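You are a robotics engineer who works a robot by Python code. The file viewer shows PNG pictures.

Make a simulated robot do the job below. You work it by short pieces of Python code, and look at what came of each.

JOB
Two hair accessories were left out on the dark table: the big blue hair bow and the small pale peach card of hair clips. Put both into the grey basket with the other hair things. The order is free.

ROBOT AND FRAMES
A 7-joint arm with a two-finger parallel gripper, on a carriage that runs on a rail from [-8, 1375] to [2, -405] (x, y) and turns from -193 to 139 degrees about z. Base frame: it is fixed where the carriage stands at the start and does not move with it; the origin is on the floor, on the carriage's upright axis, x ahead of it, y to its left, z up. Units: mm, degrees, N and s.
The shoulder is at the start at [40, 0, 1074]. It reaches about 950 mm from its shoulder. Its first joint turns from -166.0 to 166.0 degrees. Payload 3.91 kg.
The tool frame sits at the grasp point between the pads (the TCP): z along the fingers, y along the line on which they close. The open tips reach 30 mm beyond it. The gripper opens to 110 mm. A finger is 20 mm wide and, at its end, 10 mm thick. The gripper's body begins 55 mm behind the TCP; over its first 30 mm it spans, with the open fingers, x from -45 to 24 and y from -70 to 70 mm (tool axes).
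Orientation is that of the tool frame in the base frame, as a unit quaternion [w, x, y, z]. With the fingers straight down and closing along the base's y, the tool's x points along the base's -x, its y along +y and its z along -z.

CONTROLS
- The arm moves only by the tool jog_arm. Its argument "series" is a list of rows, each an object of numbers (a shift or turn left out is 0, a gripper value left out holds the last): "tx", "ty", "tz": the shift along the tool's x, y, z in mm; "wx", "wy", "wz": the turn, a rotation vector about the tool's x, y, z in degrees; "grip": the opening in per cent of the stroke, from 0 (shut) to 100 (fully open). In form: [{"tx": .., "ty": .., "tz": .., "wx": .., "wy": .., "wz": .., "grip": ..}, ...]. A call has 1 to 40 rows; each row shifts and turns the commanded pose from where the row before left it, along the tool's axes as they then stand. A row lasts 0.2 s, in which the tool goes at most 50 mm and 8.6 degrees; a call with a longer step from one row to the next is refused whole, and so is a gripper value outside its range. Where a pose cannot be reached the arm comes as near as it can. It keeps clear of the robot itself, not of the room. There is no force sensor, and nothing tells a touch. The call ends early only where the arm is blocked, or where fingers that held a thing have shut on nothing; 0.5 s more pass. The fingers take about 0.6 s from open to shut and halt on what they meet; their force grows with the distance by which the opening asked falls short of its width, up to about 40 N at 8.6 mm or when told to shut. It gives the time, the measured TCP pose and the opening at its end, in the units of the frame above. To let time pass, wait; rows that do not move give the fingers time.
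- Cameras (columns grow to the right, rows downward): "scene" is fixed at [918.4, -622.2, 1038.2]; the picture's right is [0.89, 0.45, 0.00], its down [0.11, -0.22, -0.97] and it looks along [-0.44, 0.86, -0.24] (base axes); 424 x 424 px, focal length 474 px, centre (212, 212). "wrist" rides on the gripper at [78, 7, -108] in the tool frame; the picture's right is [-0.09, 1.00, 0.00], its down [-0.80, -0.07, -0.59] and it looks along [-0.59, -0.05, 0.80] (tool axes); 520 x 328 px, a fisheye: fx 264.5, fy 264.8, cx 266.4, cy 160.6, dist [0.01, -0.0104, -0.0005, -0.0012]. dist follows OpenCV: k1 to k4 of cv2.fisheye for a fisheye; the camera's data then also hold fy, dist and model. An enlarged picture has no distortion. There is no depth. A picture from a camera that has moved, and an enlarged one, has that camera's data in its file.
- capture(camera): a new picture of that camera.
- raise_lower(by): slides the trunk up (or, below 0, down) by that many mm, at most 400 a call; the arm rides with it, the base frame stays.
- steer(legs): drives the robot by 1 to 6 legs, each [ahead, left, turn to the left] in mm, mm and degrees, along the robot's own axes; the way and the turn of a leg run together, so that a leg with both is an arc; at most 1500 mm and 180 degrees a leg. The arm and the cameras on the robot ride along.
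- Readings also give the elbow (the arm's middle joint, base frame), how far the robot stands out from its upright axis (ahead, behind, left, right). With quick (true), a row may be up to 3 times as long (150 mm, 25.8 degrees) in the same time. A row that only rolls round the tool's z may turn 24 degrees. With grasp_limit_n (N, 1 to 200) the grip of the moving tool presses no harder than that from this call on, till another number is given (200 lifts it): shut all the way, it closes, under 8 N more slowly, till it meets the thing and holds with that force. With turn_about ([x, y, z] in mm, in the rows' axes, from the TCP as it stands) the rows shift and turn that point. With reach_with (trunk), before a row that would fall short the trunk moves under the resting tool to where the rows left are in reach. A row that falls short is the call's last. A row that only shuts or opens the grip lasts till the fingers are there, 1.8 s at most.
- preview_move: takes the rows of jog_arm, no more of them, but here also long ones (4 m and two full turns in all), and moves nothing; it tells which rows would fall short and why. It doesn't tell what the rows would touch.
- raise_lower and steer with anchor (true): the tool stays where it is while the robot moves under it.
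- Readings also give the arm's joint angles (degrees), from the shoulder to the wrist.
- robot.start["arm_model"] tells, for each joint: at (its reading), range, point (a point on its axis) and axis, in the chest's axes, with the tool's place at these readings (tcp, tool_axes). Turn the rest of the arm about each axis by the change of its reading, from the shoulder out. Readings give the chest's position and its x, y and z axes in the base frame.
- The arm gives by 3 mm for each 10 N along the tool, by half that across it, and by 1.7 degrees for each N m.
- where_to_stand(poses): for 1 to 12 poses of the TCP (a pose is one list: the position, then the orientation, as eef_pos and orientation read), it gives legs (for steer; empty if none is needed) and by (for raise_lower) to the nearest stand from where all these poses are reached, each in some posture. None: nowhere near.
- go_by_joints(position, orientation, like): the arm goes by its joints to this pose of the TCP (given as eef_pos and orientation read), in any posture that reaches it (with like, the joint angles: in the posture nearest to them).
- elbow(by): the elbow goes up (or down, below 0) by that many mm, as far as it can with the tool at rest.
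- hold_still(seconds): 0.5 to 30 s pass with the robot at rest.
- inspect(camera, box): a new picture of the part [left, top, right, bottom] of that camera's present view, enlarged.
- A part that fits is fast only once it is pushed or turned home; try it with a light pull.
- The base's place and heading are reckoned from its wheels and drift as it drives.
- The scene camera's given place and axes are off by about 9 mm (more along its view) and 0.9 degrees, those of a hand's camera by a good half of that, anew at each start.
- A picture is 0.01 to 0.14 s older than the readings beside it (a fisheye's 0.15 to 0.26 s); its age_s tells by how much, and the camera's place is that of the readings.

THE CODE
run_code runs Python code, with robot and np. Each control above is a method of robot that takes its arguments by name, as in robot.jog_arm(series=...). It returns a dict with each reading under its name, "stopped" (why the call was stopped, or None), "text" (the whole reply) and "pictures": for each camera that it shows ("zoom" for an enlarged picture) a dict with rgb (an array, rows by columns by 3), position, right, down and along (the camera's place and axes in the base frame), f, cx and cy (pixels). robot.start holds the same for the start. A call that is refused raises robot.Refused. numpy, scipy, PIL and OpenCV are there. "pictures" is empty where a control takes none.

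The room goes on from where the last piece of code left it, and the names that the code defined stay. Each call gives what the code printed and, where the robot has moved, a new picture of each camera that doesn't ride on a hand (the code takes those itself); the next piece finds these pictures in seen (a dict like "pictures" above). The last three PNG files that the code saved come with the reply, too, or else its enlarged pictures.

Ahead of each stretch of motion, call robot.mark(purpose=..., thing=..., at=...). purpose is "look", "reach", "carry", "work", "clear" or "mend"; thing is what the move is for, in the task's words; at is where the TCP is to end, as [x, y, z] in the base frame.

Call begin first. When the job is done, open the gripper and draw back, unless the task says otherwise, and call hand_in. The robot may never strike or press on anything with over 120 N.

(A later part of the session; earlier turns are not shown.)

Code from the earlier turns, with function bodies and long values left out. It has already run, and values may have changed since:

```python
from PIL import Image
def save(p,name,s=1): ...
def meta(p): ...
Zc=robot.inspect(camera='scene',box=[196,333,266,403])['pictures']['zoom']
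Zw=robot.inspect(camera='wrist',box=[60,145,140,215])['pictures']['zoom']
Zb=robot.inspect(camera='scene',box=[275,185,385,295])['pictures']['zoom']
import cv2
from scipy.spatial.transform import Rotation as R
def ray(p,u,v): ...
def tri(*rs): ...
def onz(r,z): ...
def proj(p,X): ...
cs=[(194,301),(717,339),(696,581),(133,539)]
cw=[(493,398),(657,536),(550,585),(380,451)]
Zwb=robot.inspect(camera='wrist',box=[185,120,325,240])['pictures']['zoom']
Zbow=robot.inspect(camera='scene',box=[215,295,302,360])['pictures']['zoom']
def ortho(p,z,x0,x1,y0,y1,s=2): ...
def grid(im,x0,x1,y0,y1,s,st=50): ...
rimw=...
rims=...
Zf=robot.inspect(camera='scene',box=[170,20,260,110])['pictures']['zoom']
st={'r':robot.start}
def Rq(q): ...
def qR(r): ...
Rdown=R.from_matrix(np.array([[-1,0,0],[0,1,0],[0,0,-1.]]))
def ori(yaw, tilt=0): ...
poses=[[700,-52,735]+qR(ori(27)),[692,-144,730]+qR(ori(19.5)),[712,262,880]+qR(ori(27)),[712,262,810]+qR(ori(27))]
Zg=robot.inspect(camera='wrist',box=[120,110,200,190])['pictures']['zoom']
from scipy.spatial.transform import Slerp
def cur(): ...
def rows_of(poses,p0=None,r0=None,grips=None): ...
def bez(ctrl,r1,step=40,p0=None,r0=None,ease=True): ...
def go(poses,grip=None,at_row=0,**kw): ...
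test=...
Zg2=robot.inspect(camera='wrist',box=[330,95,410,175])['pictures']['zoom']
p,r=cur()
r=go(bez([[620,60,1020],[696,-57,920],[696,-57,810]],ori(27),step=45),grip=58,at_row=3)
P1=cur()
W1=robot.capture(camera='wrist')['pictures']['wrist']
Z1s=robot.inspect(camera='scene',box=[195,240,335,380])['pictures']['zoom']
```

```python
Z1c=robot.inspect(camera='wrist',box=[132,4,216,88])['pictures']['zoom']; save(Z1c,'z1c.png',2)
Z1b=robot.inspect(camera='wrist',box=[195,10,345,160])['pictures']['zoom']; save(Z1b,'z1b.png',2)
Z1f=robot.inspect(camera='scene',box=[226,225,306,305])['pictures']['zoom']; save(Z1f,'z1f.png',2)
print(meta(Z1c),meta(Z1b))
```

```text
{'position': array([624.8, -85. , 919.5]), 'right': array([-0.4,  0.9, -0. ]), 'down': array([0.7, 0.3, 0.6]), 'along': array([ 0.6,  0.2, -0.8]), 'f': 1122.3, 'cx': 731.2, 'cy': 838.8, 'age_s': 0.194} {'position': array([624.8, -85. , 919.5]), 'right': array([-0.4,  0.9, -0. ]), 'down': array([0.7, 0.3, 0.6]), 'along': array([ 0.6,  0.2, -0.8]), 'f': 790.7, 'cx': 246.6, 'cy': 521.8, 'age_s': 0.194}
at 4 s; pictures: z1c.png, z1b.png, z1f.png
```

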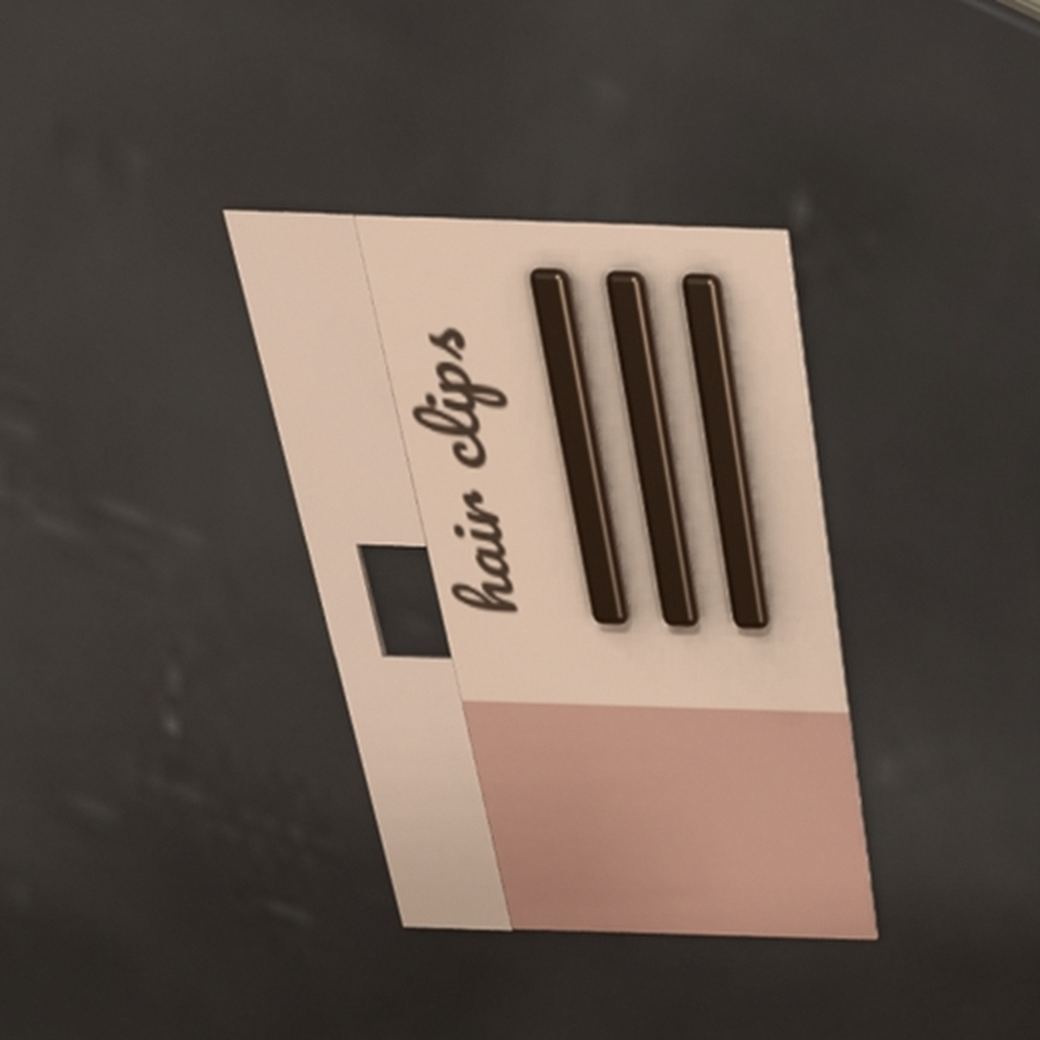

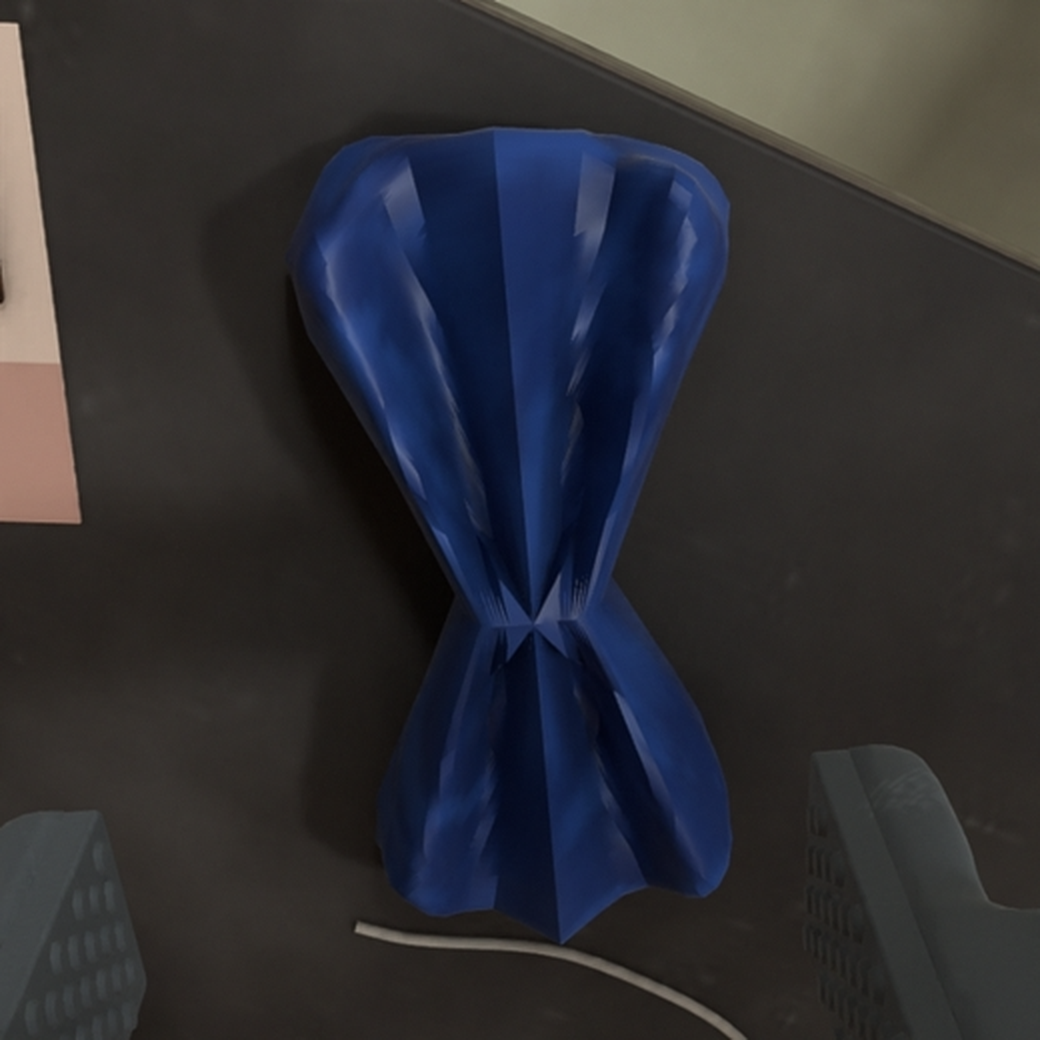

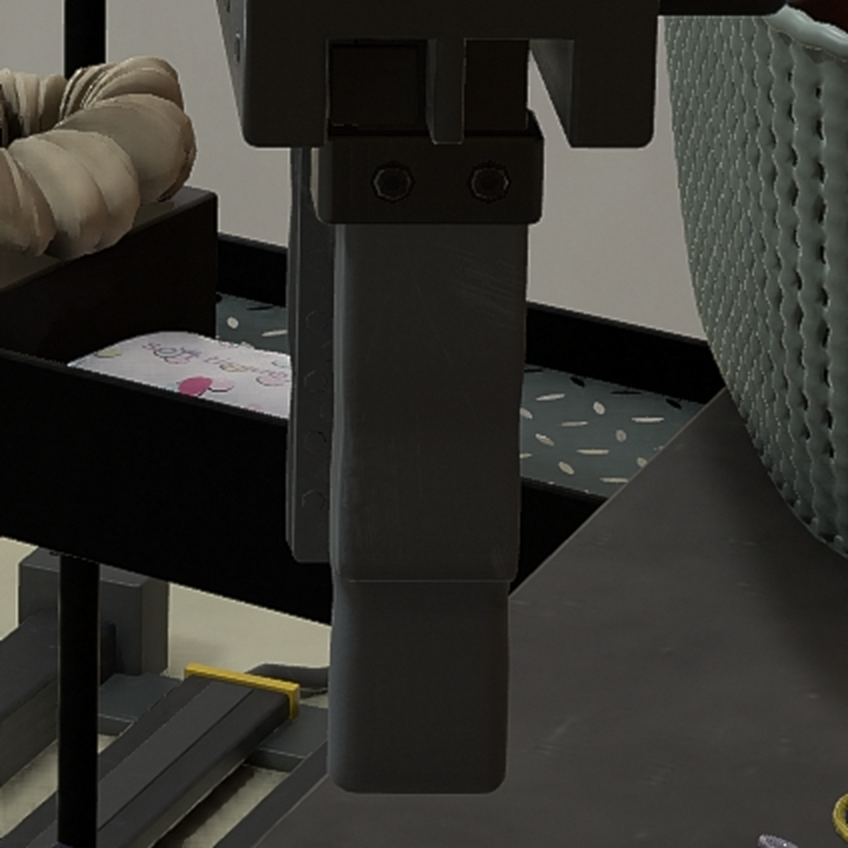

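```python
from scipy.optimize import least_squares
P0=(np.array(robot.start['eef_pos']),Rq(robot.start['orientation']))
def T(P,v): return P[0]+P[1].apply(v)
def corr(p,c):
    M=np.array([p['right'],p['down'],p['along']]).T
    M2=M@R.from_rotvec(c[3:6],degrees=True).as_matrix()
    q=dict(p); q['position']=np.array(p['position'])+M@c[:3]; q['right'],q['down'],q['along']=M2.T
    return q
known=[('w',Zg,T(P0,[10,-54.9,30]),(628,265),.4),('w',Zg,T(P0,[-10,-54.9,30]),(739,570),.4),
('w',Zg2,T(P0,[10,54.9,30]),(340,274),.4),('w',Zg2,T(P0,[-10,54.9,30]),(295,606),.4),
('w',Z1b,T(P1,[10,-31.75,30]),(101,810),.4),('w',Z1b,T(P1,[-10,-31.75,30]),(148,1000),.4),
('w',Z1b,T(P1,[10,31.75,30]),(811,752),.4),('w',Z1b,T(P1,[-10,31.75,30]),(805,945),.6),
('s',Zf,T(P0,[10,54.9,30]),(488,745),.7),('s',Zf,T(P0,[-10,54.9,30]),(563,747),.7),('s',Zf,T(P0,[-10,-54.9,30]),(340,753),.7),
('s',Z1f,T(P1,[0,-40.5,30]),(417,794),.7)]
pts={'c0':[('s',Zc,cs[0]),('w',Zw,cw[0]),('w',Z1c,(788,230))],
'c1':[('s',Zc,cs[1]),('w',Zw,cw[1]),('w',Z1c,(877,939))],
'c2':[('s',Zc,cs[2]),('w',Zw,cw[2]),('w',Z1c,(403,927))],
'c3':[('s',Zc,cs[3]),('w',Zw,cw[3]),('w',Z1c,(223,210))],
'str':[('s',Z1s,(654,666)),('w',Z1b,(356,927))],
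'knot':[('s',Zbow,(426,358)),('w',Z1b,(533,624))]}
def solve():
    names=list(pts)
    x0=np.r_[np.zeros(12),np.concatenate([tri(*[ray(P,uv[0]/2,uv[1]/2) for _,P,uv in pts[n]])[0] for n in names])]
    def er(cam,P,X,uv,x):
        q=corr(P,x[:6] if cam=='w' else x[6:12]); o,d=ray(q,uv[0]/2,uv[1]/2); v=X-o
        return np.cross(v,d),np.linalg.norm(v)
    def f(x):
        res=[x[:6]/np.array([4,4,6,.5,.5,.5]),x[6:12]/np.array([7,7,12,.8,.8,.8])]
        for cam,P,X,uv,s in known: res.append(er(cam,P,X,uv,x)[0]/s)
        for i,n in enumerate(names):
            for cam,P,uv in pts[n]:
                e,D=er(cam,P,x[12+3*i:15+3*i],uv,x); res.append(e/((0.3+D*0.0012) if cam=='w' else 0.3))
        zs=np.array([x[14+3*i] for i,n in enumerate(names) if n[0]=='c']); res.append((zs-zs.mean())/0.1)
        return np.concatenate(res)
    s=least_squares(f,x0); sd=np.sqrt(np.diag(np.linalg.inv(s.jac.T@s.jac)))
    print('cost',s.cost,'w',s.x[:6].round(2).tolist(),'s',s.x[6:12].round(2).tolist())
    out={n:s.x[12+3*i:15+3*i] for i,n in enumerate(names)}
    for i,n in enumerate(names): print(n,out[n],sd[12+3*i:15+3*i])
    return s.x[:6],s.x[6:12],out
cW,cS,X=solve()
C=np.array([X['c%d'%i] for i in range(4)]); print(C.mean(0),[np.linalg.norm(C[i]-C[(i+1)%4]) for i in range(4)])
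d=C[1]-C[0]+C[2]-C[3]; print('card yaw',np.degrees(np.arctan2(d[1],d[0])))
q=corr(Z1b,cW); zk=X['knot'][2]
a=onz(ray(q,495/2,135/2),zk); b=onz(ray(q,561/2,942/2),zk); print(a,b,np.degrees(np.arctan2(*(b-a)[1::-1])))
A=(620,800,-200,20,4)
Image.fromarray(grid(ortho(corr(W1,cW),zk-10,*A),*A,st=20)).save('o1.png')
```

```text
cost 17.212018765654527 w [4.29, -5.11, 9.41, -0.37, -0.39, 0.03] s [3.6, 1.68, 14.6, 0.09, -1.02, -0.41]
c0 [ 658.4 -125.5  702.1] [0.5 0.6 1.1]
c1 [ 710.4 -106.3  702.1] [0.5 0.6 1.1]
c2 [ 725.6 -147.2  702.1] [0.6 0.6 1.1]
c3 [ 673.5 -166.7  702.1] [0.5 0.7 1.1]
str [756.2 -52.7 703. ] [0.8 0.7 1.1]
knot [691.2 -50.5 728.7] [0.5 0.6 1. ]
[ 692.  -136.4  702.1] [np.float64(55.445134654917126), np.float64(43.64035147018471), np.float64(55.635083974404026), np.float64(43.87931471776561)]
card yaw 20.41331429756569
[645.9 -73.5 728.7] [731.5 -29.6 728.7] 27.12117589607973
at 4 s; pictures: o1.png
```

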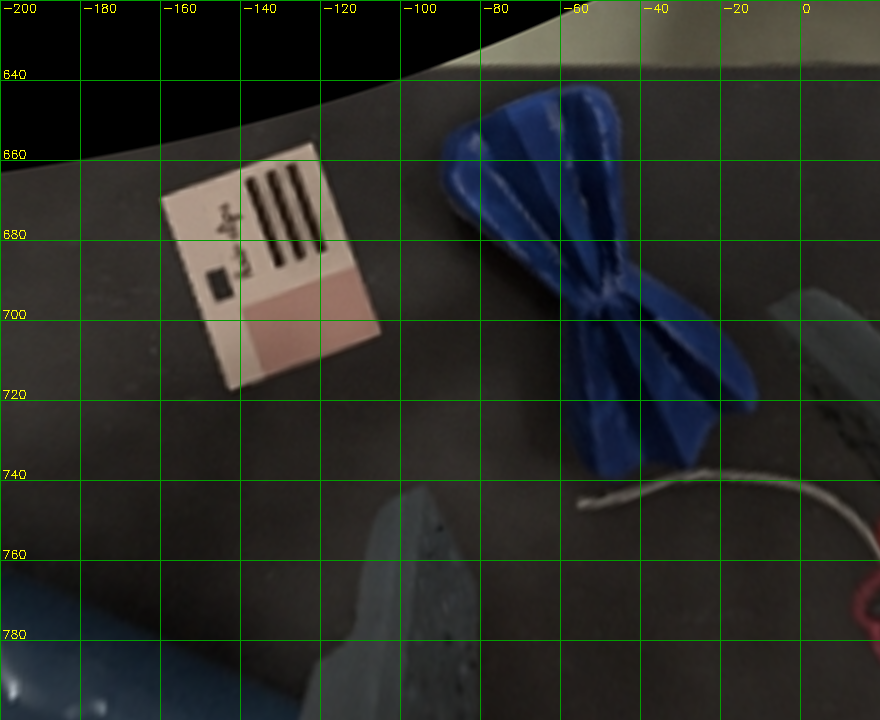

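```python
robot.mark(purpose='reach',thing='big blue hair bow',at=[691.2,-50.5,736])
r=go(bez([[691.2,-50.5,785],[691.2,-50.5,736]],ori(27),step=26))
P2=cur(); g2=r['finger_gap']
Z2c=robot.inspect(camera='wrist',box=[70,60,200,190])['pictures']['zoom']; save(Z2c,'z2c.png',2)
Z2s=robot.inspect(camera='scene',box=[215,295,302,382])['pictures']['zoom']; save(Z2s,'z2s.png',2)
r=robot.jog_arm(series=[{'grip':0}],grasp_limit_n=15); st['r']=r; print(r['text'])
W2=robot.capture(camera='wrist')['pictures']['wrist']; save(W2,'w2.png',2)
```

```text
time: 5.2
eef_pos: [688.3, -51.1, 733.9]
orientation: [0.001, -0.233, 0.972, -0.001]
finger_gap: 63.5
joint angles: [7.7, 70.1, 6.1, 65.3, -8.3, 44.8, -26.7]
elbow: [406.3, -46.5, 1167.0]
joints allow a turn about the tool's z of: [230.0, -170.0]
trunk travel left (down, up): [-519.0, 71.0]
robot x, y, heading: [0.4, 0.2, -0.1]
stands out: [736.0, 209.0, 1586.0, 616.0]
chest position: [0.1, 1.0, 1074.2]
chest axes: [[1.0, 0.0, 0.0], [0.0, 1.0, 0.0], [0.0, 0.0, 1.0]]
time: 9.9
eef_pos: [689.5, -50.4, 735.9]
orientation: [0.001, -0.233, 0.972, 0.002]
finger_gap: 12.2
joint angles: [8.0, 70.1, 6.3, 65.1, -8.1, 45.3, -27.0]
elbow: [406.5, -46.7, 1166.4]
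joints allow a turn about the tool's z of: [230.0, -170.0]
trunk travel left (down, up): [-519.0, 71.0]
robot x, y, heading: [0.5, 0.2, -0.1]
stands out: [737.0, 209.0, 1586.0, 616.0]
chest position: [0.1, 1.0, 1074.1]
chest axes: [[1.0, 0.0, 0.0], [0.0, 1.0, 0.0], [0.0, 0.0, 1.0]]
at 10 s; pictures: scene, z2c.png, z2s.png, w2.png
```

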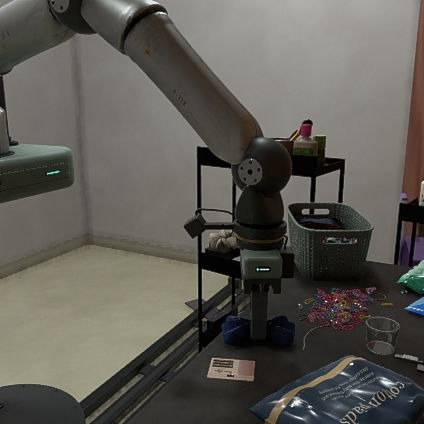

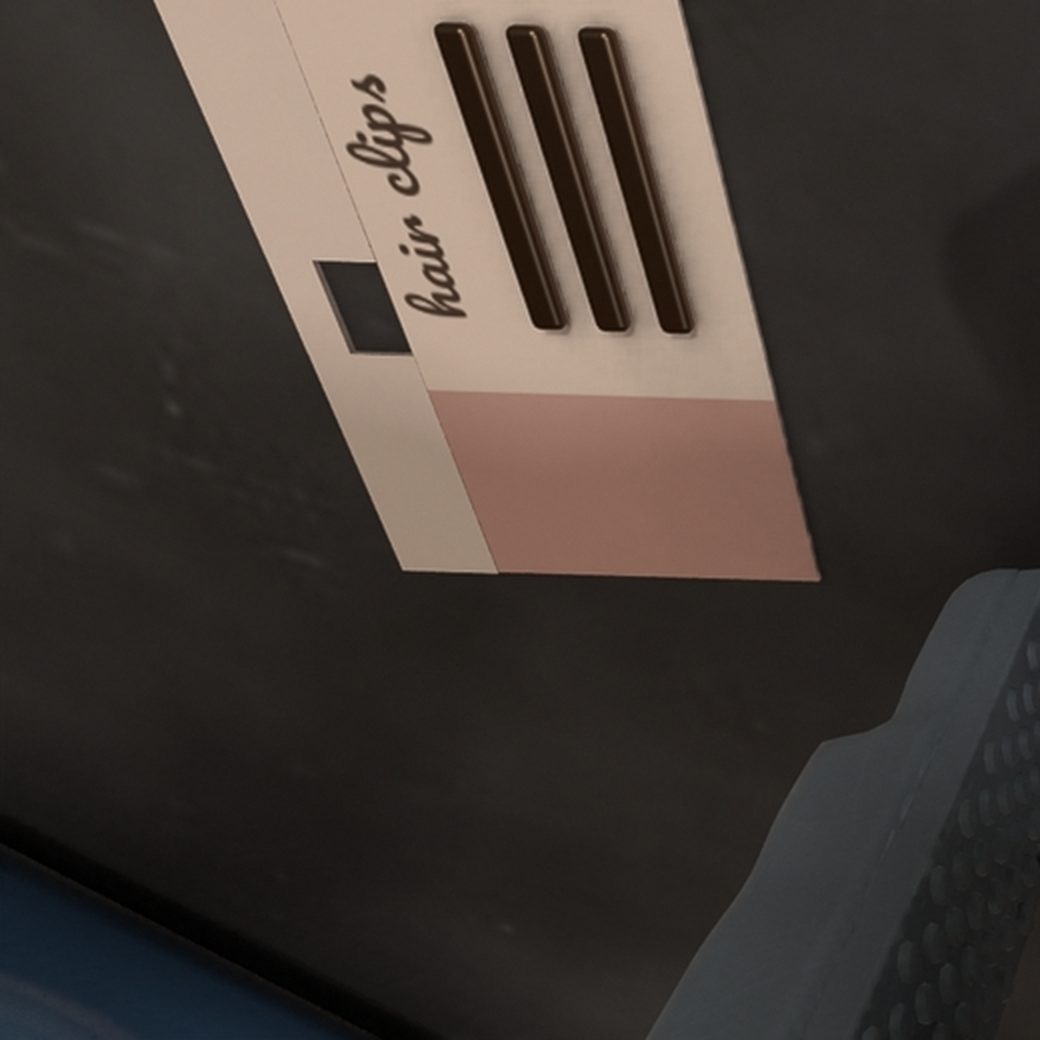

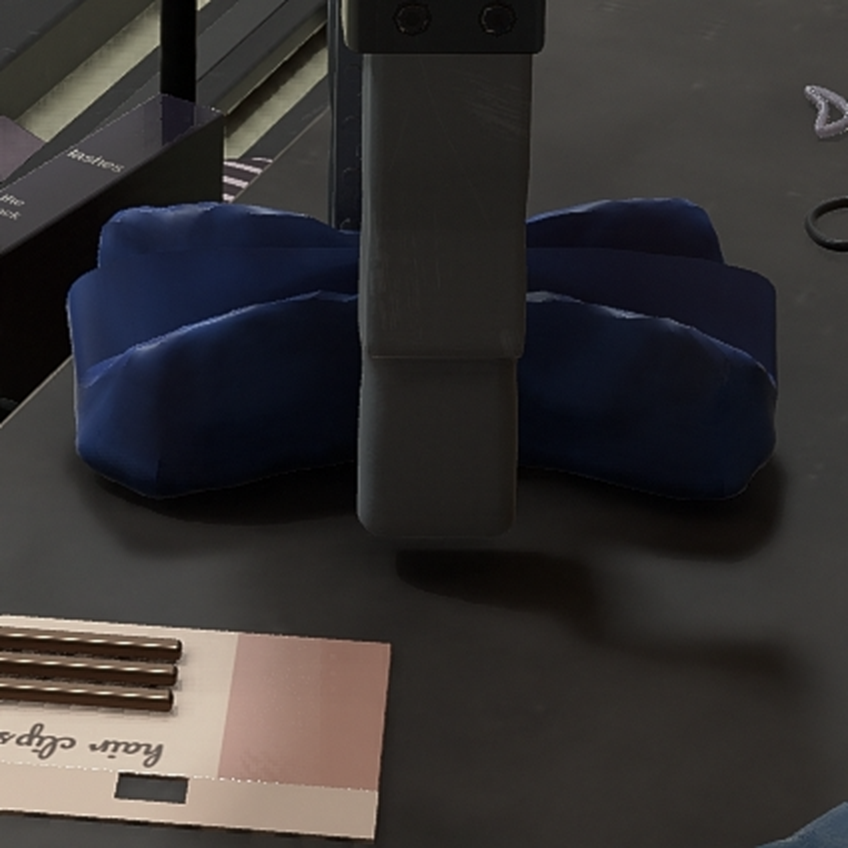

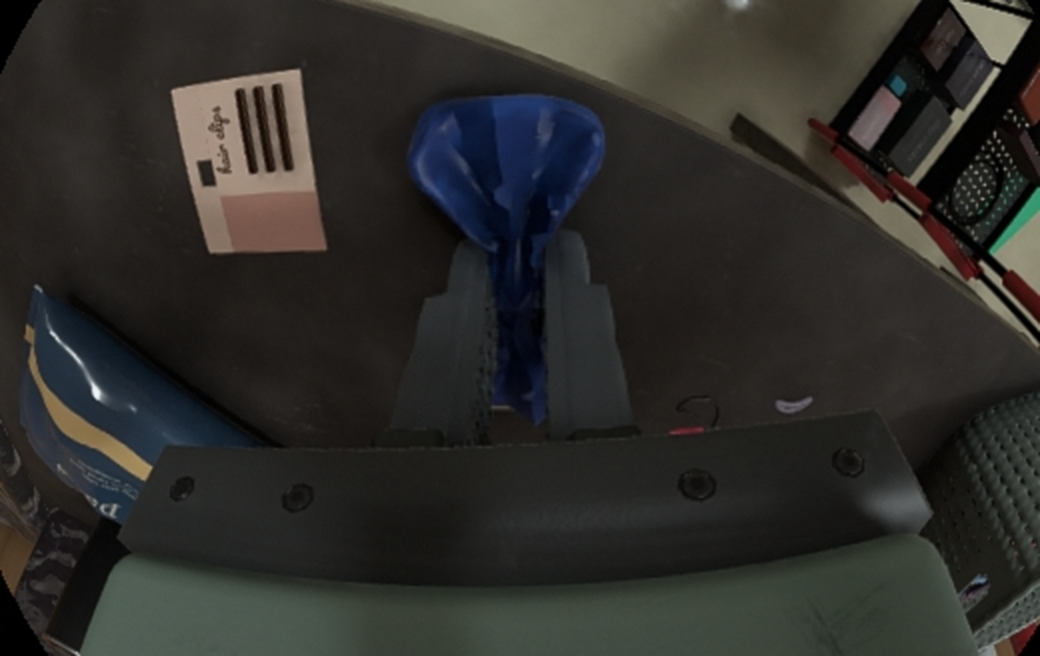

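```python
rr=robot.inspect(camera='wrist',box=[70,25,180,135]); Z3c=rr['pictures']['zoom']; save(Z3c,'z3c.png',2); print(rr.get('eef_pos'))
qs=corr(Zb,cS); qw=corr(Zwb,cW)
im=np.zeros((1000,1000,3),'uint8')
for k,z in enumerate((796,799,802,805)):
    ox,oy=(k%2)*500,(k//2)*500
    for P,pp,col in((qw,rimw,(255,0,0)),(qs,rims,(0,255,0))):
        for u,v in pp:
            Y=onz(ray(P,u/2,v/2),z); cv2.circle(im,(int(ox+(Y[1]-100)*1.3),int(oy+(Y[0]-520)*1.3)),3,col,-1)
    cv2.putText(im,str(z),(ox+10,oy+20),0,.6,(255,255,255))
Image.fromarray(im).save('o2.png')
RP=np.array([onz(ray(P,u/2,v/2),800)[:2] for P,pp in((qw,rimw),(qs,rims)) for u,v in pp]); print(cv2.minAreaRect(RP.astype('f4')))
print('purple',tri(ray(qs,520/2,418/2),ray(qw,353/2,708/2)))
print('mint',tri(ray(qs,435/2,420/2),ray(qw,430/2,600/2)))
print('bow in basket',tri(ray(qs,333/2,280/2),ray(qw,735/2,483/2)))
A=(560,860,130,450,3)
Image.fromarray(grid(ortho(qw,765,*A),*A,st=20)).save('o1.png')
```

```text
None
((690.03662109375, 293.870361328125), (140.90988159179688, 224.23985290527344), 25.753875732421875)
purple (array([734.1, 240. , 772.4]), [0.9204277855724862, 0.9204277855725141])
mint (array([706.7, 266.3, 759.8]), [2.2371987755284914, 2.237198775528479])
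bow in basket (array([657.7, 354.6, 770.2]), [0.786924301607175, 0.7869243016075087])
at 10 s; pictures: z3c.png, o2.png, o1.png
```

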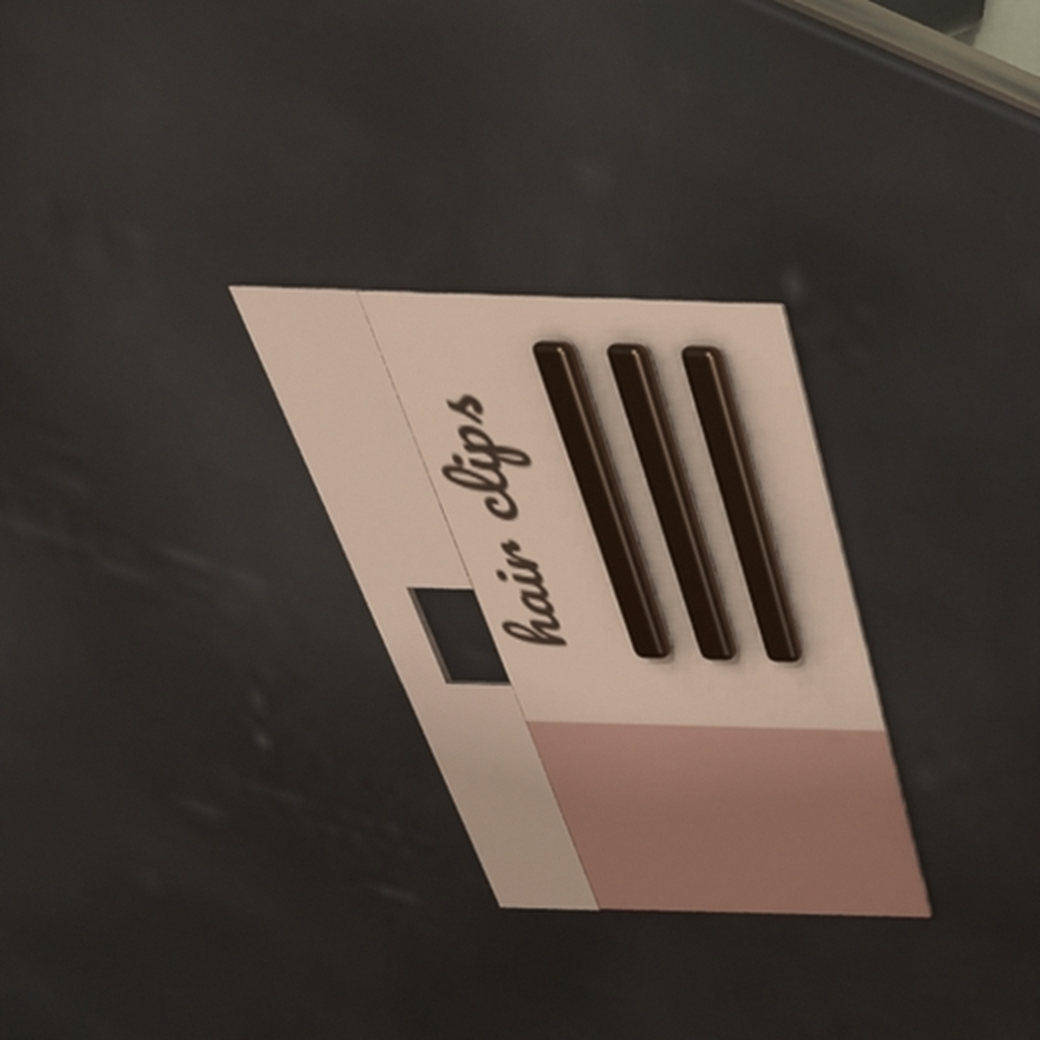

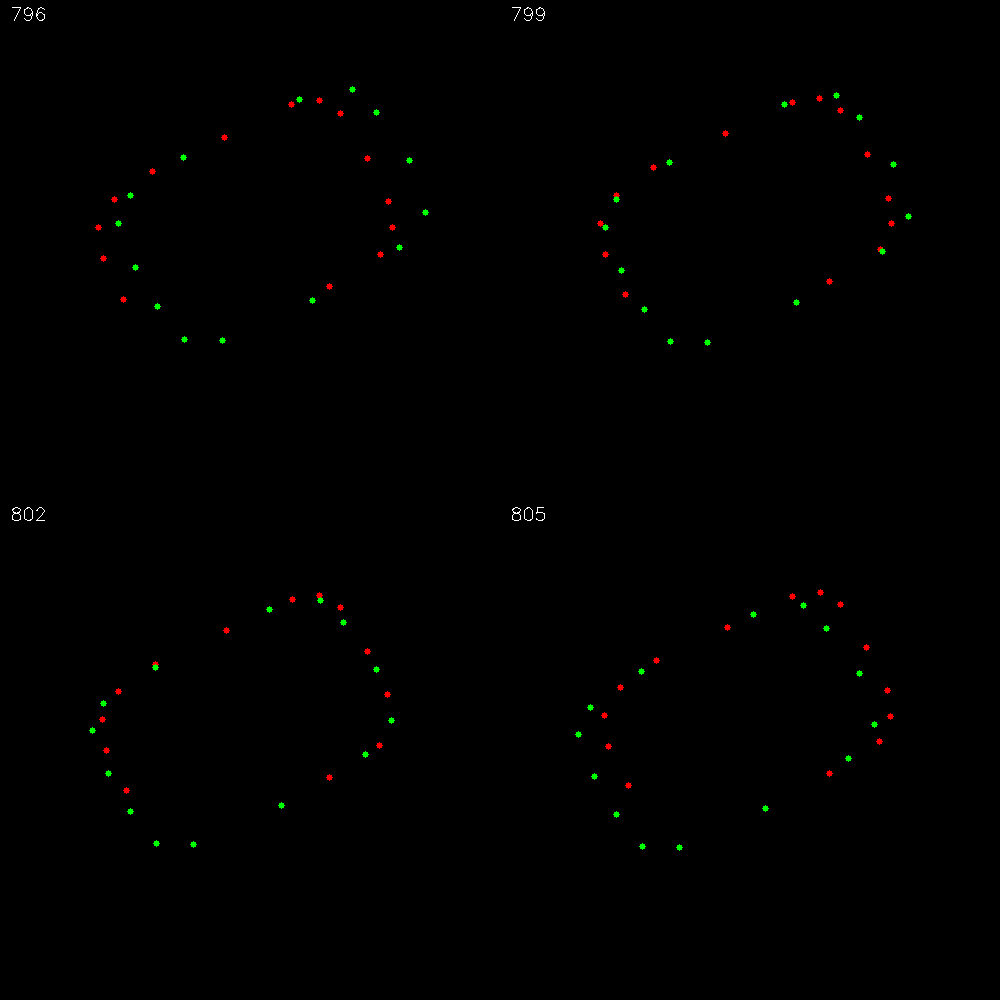

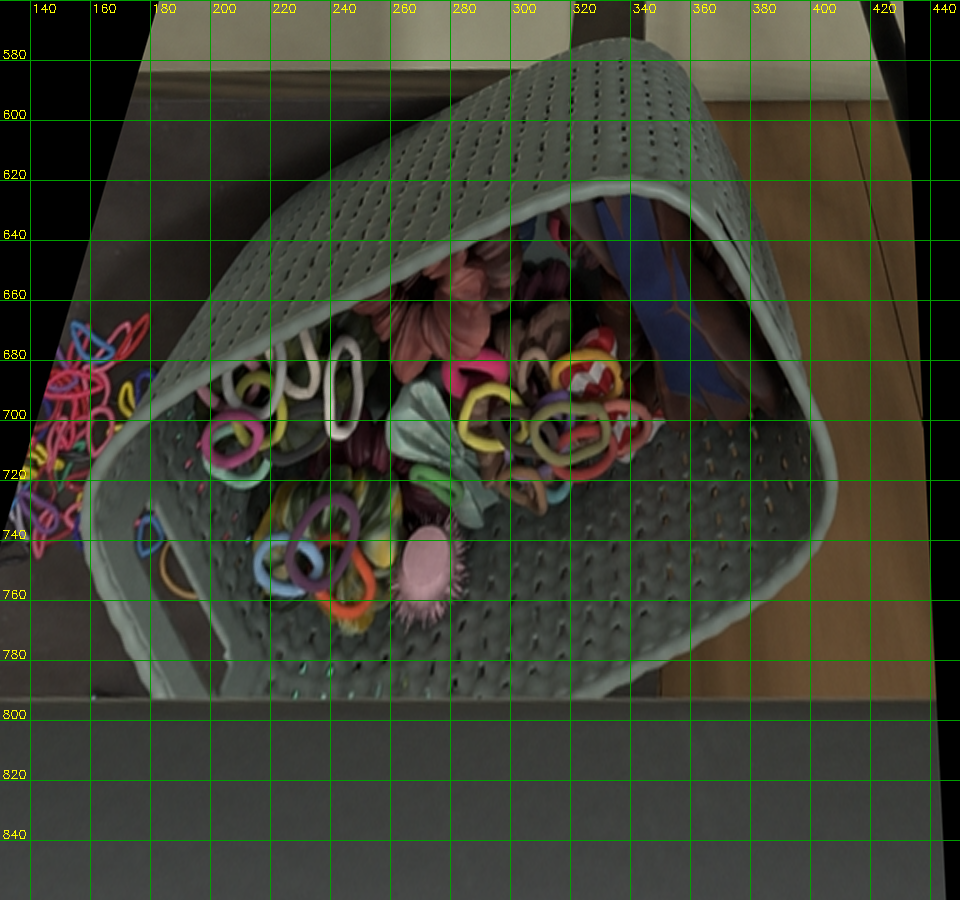

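```python
for n,uv in zip(('c0','c1','c2','c3'),((782,304),(930,917),(500,907),(229,286))): pts[n].append(('w',Z3c,uv))
known.append(('s',Z2s,T(P2,[0,-40.5,30]),(436,537),.7))
cW,cS,X=solve()
robot.mark(purpose='carry',thing='big blue hair bow',at=[692,288,800])
r=go(bez([[690,-50,900],[692,60,905],[692,270,900],[692,288,858]],ori(26),step=42))
P4=cur()
W4=robot.capture(camera='wrist')['pictures']['wrist']; save(W4,'w4.png',2)
Z4=robot.inspect(camera='wrist',box=[130,10,400,240])['pictures']['zoom']; save(Z4,'z4.png',2)
Z4s=robot.inspect(camera='scene',box=[270,150,390,270])['pictures']['zoom']; save(Z4s,'z4s.png',2)
```

```text
cost 28.055792384405834 w [4.58, -3.88, 9.16, 0.11, -0.46, -0.21] s [2.39, -1.17, 7.5, -0.14, -0.98, -0.3]
c0 [ 657.7 -126.8  700.3] [0.4 0.4 0.6]
c1 [ 710.3 -107.4  700.3] [0.4 0.4 0.5]
c2 [ 725.6 -148.7  700.3] [0.4 0.5 0.5]
c3 [ 672.9 -168.3  700.3] [0.4 0.5 0.6]
str [756.6 -52.9 700.8] [0.5 0.6 0.7]
knot [691.1 -50.7 727. ] [0.4 0.6 0.6]
time: 13.0
eef_pos: [692.1, 288.4, 858.2]
orientation: [-0.003, -0.223, 0.975, -0.001]
finger_gap: 11.2
joint angles: [-21.6, 69.8, 6.3, 43.9, -6.5, 67.0, 0.4]
elbow: [383.0, 139.0, 1169.5]
joints allow a turn about the tool's z of: [190.0, -180.0]
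trunk travel left (down, up): [-519.0, 71.0]
robot x, y, heading: [0.4, 0.2, -0.1]
stands out: [747.0, 209.0, 1586.0, 616.0]
chest position: [0.1, 1.0, 1074.2]
chest axes: [[1.0, 0.0, 0.0001], [0.0, 1.0, 0.0], [-0.0001, 0.0, 1.0]]
at 13 s; pictures: scene, w4.png, z4.png, z4s.png
```

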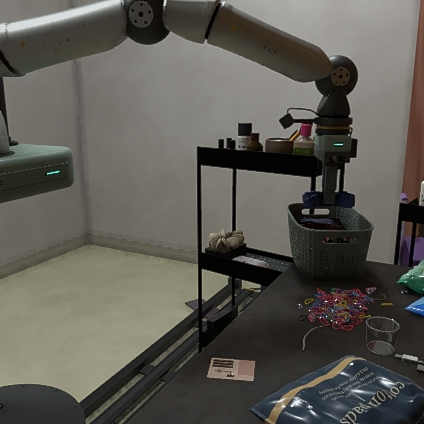

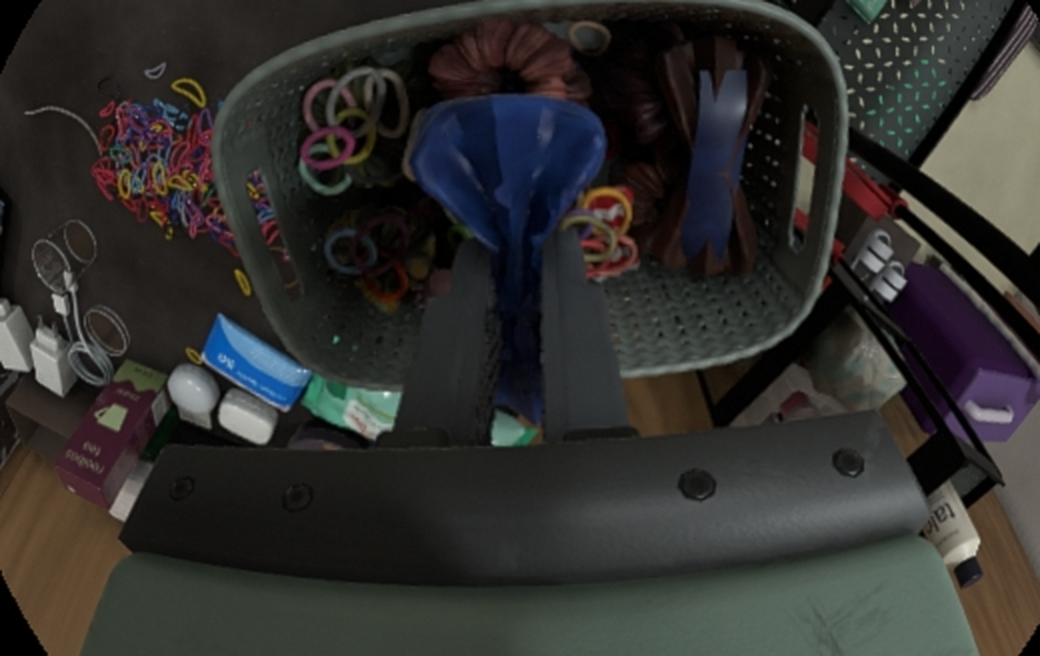

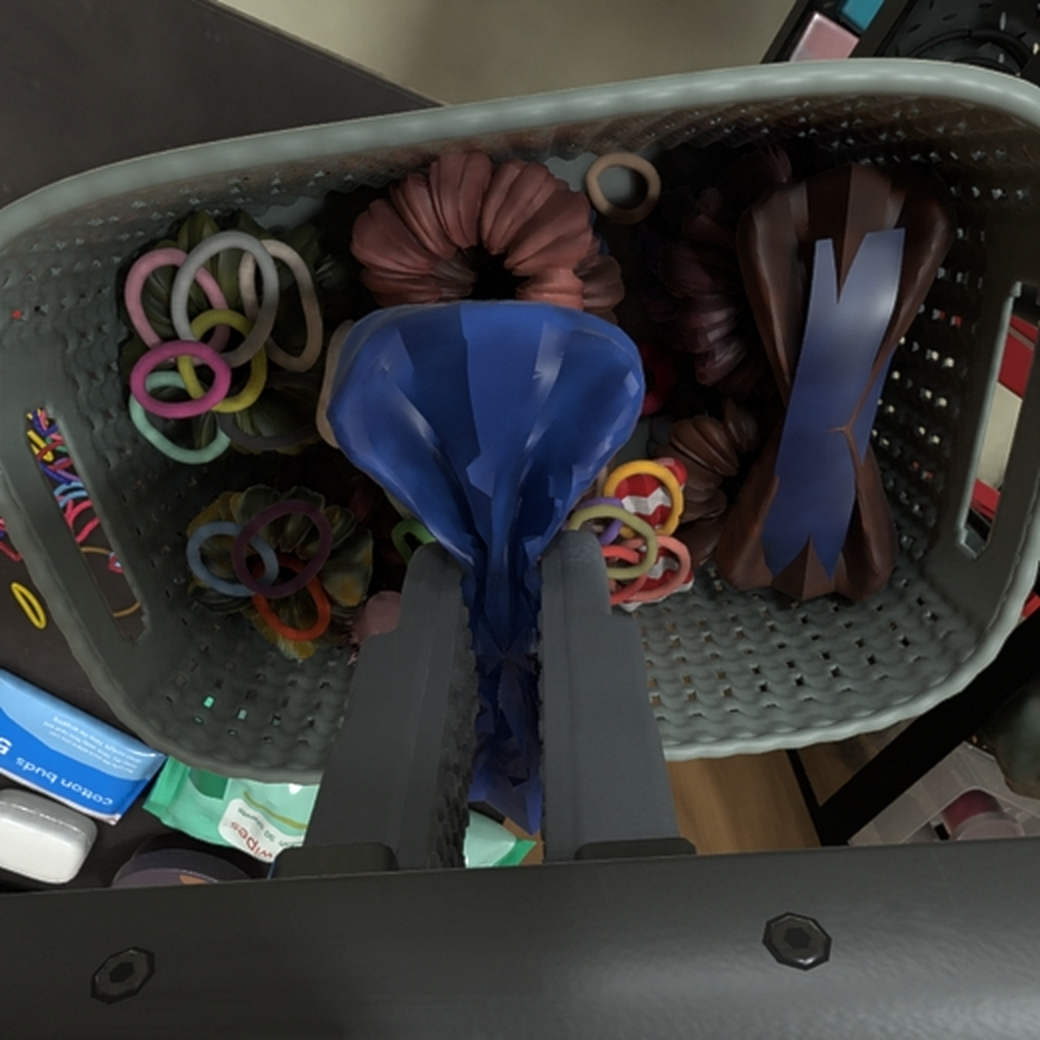

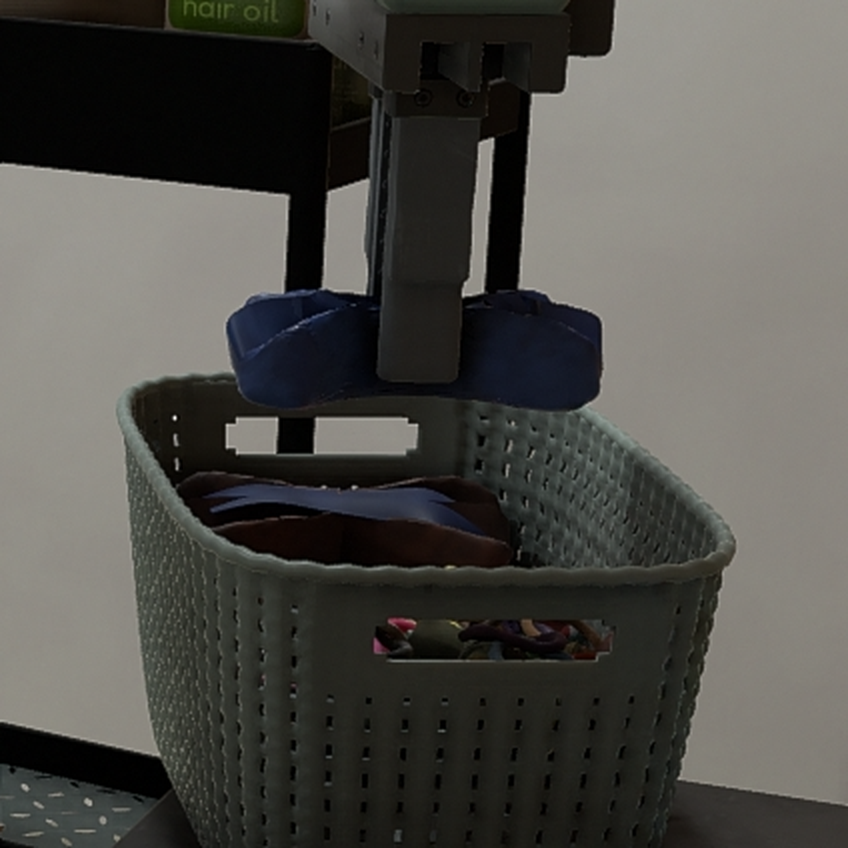

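```python
qw=corr(Zwb,cW); q4=corr(Z4,cW)
u=np.array([np.cos(np.radians(26)),np.sin(np.radians(26)),0]); v=np.array([-u[1],u[0],0]); B=np.array([692,288,0])
for n,a,b in [('purple',(353,708),(283,548)),('ltblue',(319,729),(232,559)),('orange',(383,735),(291,600)),('magenta',(228,632),(180,379)),('yellowring',(634,549),(644,497)),('olive',(619,602),(612,541)),('green',(471,655),(417,543)),('knot',(735,483),(848,431)),('redscr',(422,487),(487,262)),('pom',(473,715),(385,618)),('salmon',(677,594),(657,567))]:
    x,e=tri(ray(qw,a[0]/2,a[1]/2),ray(q4,b[0]/2,b[1]/2)); print(n,x,round(e[0],1),'uv',round((x-B)@u),round((x-B)@v))
for uv in [(300,135),(520,107),(800,72),(270,778),(720,748)]:
    x=onz(ray(q4,uv[0]/2,uv[1]/2),800); print(round((x-B)@u),round((x-B)@v))
```

```text
purple [734.8 239.7 766.5] 0.7 uv 17 -62
ltblue [743.3 227.8 765.9] 0.5 uv 20 -77
orange [755.1 244.2 758.8] 0.4 uv 37 -67
magenta [700.3 209.7 767.3] 0.6 uv -27 -74
yellowring [694.2 325.7 750.2] 0.7 uv 19 33
olive [705.  320.4 760.1] 0.6 uv 26 23
green [728.9 273.3 752.8] 0.6 uv 27 -29
knot [654.8 355.7 771.4] 1.1 uv -4 77
redscr [653.7 269.4 764.1] 1.8 uv -43 0
pom [756.4 270.9 751.3] 0.2 uv 50 -44
salmon [710.6 337.1 752.9] 1.1 uv 38 36
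-71 -27
-71 9
-72 52
67 -70
66 47
at 13 s; pictures: none, as the robot has not moved
```

```python
robot.mark(purpose='carry',thing='big blue hair bow',at=[690.5,288,800])
r=go(bez([[690.5,288,830],[690.5,288,800]],ori(26),step=22))
robot.mark(purpose='clear',thing='big blue hair bow',at=[690.5,288,800])
r=robot.jog_arm(series=[{'grip':25},{'grip':42}]); st['r']=r; print(r['text'])
W5=robot.capture(camera='wrist')['pictures']['wrist']; save(W5,'w5.png',2)
Z5s=robot.inspect(camera='scene',box=[270,170,390,290])['pictures']['zoom']; save(Z5s,'z5s.png',2)
```

```text
time: 14.4
eef_pos: [690.7, 288.1, 798.3]
orientation: [0.001, -0.228, 0.974, 0.0]
finger_gap: 11.1
joint angles: [-21.6, 74.8, 6.1, 43.3, -6.7, 62.1, -0.1]
elbow: [387.9, 143.7, 1138.0]
joints allow a turn about the tool's z of: [190.0, -180.0]
trunk travel left (down, up): [-519.0, 71.0]
robot x, y, heading: [0.5, 0.2, -0.1]
stands out: [746.0, 209.0, 1586.0, 616.0]
chest position: [0.1, 1.0, 1074.2]
chest axes: [[1.0, 0.0, 0.0001], [0.0, 1.0, 0.0], [-0.0001, 0.0, 1.0]]
time: 15.3
eef_pos: [690.8, 287.9, 798.2]
orientation: [0.001, -0.228, 0.974, 0.0]
finger_gap: 46.1
joint angles: [-21.6, 74.8, 6.1, 43.3, -6.7, 62.1, -0.1]
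elbow: [387.9, 143.7, 1138.0]
joints allow a turn about the tool's z of: [190.0, -180.0]
trunk travel left (down, up): [-519.0, 71.0]
robot x, y, heading: [0.5, 0.2, -0.1]
stands out: [746.0, 209.0, 1586.0, 616.0]
chest position: [0.2, 1.0, 1074.1]
chest axes: [[1.0, 0.0, 0.0], [0.0, 1.0, 0.0], [0.0, 0.0, 1.0]]
at 15 s; pictures: scene, w5.png, z5s.png
```

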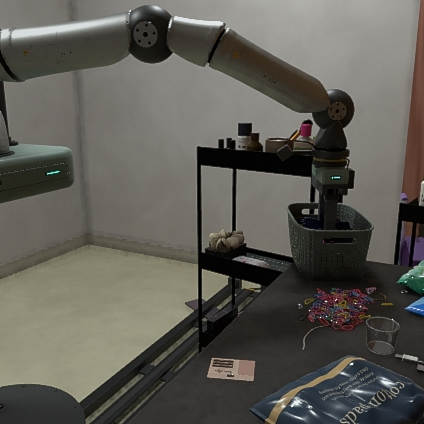

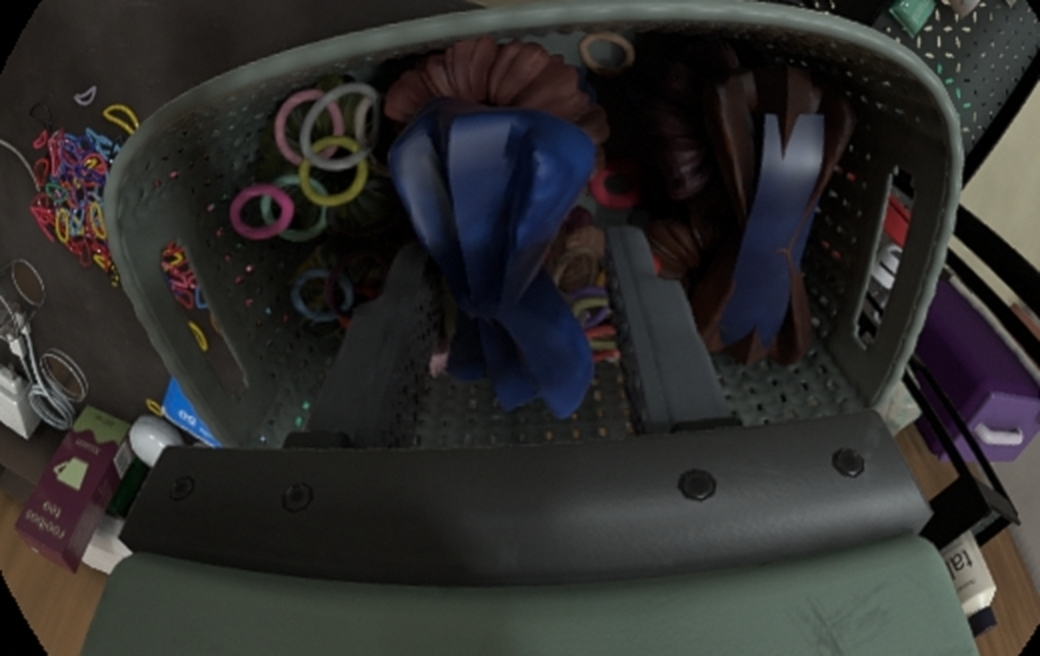

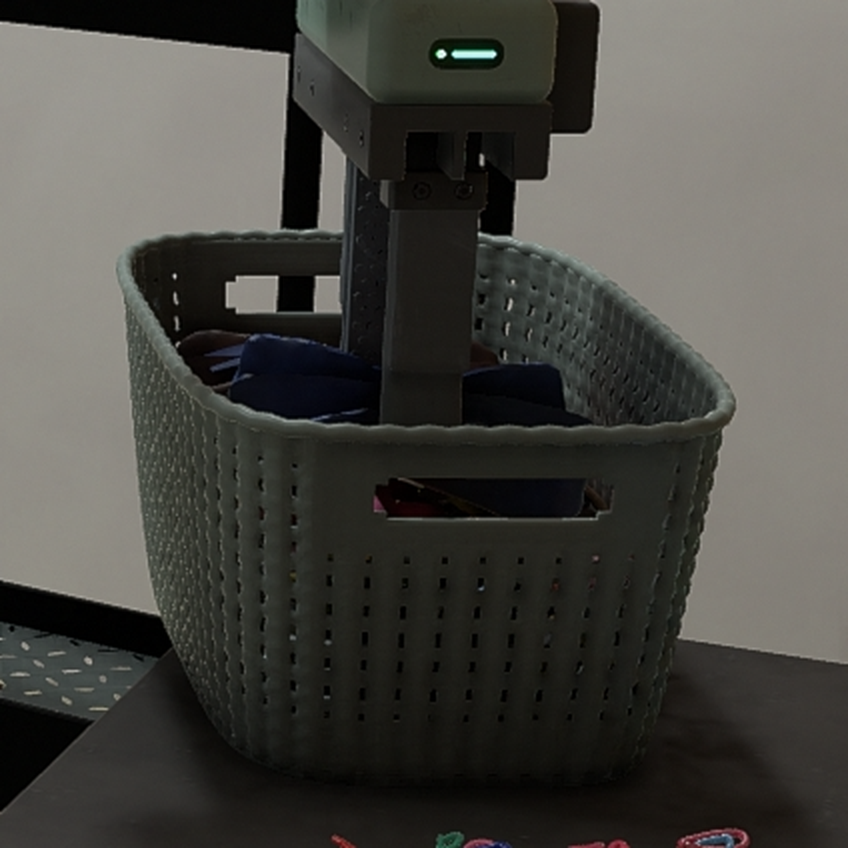

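```python
C=np.array([X['c%d'%i] for i in range(4)]); d=C[1]-C[0]+C[2]-C[3]; yc=np.degrees(np.arctan2(d[1],d[0])); d/=np.linalg.norm(d); G=C.mean(0)-4*d; print(G,yc)
robot.mark(purpose='clear',thing='big blue hair bow',at=[690.8,288,858])
r=go(bez([[690.8,288,858]],ori(26),step=30,ease=False))
robot.mark(purpose='reach',thing='small pale peach card of hair clips',at=[float(G[0]),float(G[1]),729])
r=go(bez([[690,260,900],[690,60,890],[G[0],G[1],880],[G[0],G[1],750]],ori(yc),step=44),grip=52,at_row=2)
P6=cur(); g6=r['finger_gap']
W6=robot.capture(camera='wrist')['pictures']['wrist']; save(W6,'w6.png',2)
Z6=robot.inspect(camera='wrist',box=[185,35,335,185])['pictures']['zoom']; save(Z6,'z6.png',2)
Z6s=robot.inspect(camera='scene',box=[190,310,270,390])['pictures']['zoom']; save(Z6s,'z6s.png',2)
print(W6['position'],Z6['position'])
```

```text
[ 687.9 -139.2  700.3] 20.339265423049664
time: 16.3
eef_pos: [690.8, 288.5, 856.8]
orientation: [0.001, -0.225, 0.974, 0.0]
finger_gap: 46.1
joint angles: [-21.6, 68.8, 6.2, 45.8, -6.4, 65.5, 0.5]
elbow: [382.6, 139.3, 1176.8]
joints allow a turn about the tool's z of: [190.0, -190.0]
trunk travel left (down, up): [-519.0, 71.0]
robot x, y, heading: [0.5, 0.2, -0.1]
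stands out: [744.0, 209.0, 1586.0, 616.0]
chest position: [0.4, 1.1, 1074.1]
chest axes: [[1.0, 0.0, -0.0002], [0.0, 1.0, -0.0001], [0.0002, 0.0001, 1.0]]
time: 19.7
eef_pos: [686.4, -138.9, 751.7]
orientation: [0.001, -0.177, 0.984, 0.0]
finger_gap: 57.2
joint angles: [14.5, 69.8, 4.7, 62.6, -6.0, 47.7, -29.2]
elbow: [398.7, -93.3, 1168.4]
joints allow a turn about the tool's z of: [230.0, -160.0]
trunk travel left (down, up): [-519.0, 71.0]
robot x, y, heading: [0.5, 0.2, -0.1]
stands out: [738.0, 209.0, 1586.0, 616.0]
chest position: [0.0, 1.0, 1074.2]
chest axes: [[1.0, 0.0, 0.0001], [0.0, 1.0, 0.0], [-0.0001, 0.0, 1.0]]
[ 612.7 -160.1  860.3] [ 612.7 -160.1  860.3]
at 20 s; pictures: scene, w6.png, z6.png, z6s.png
```

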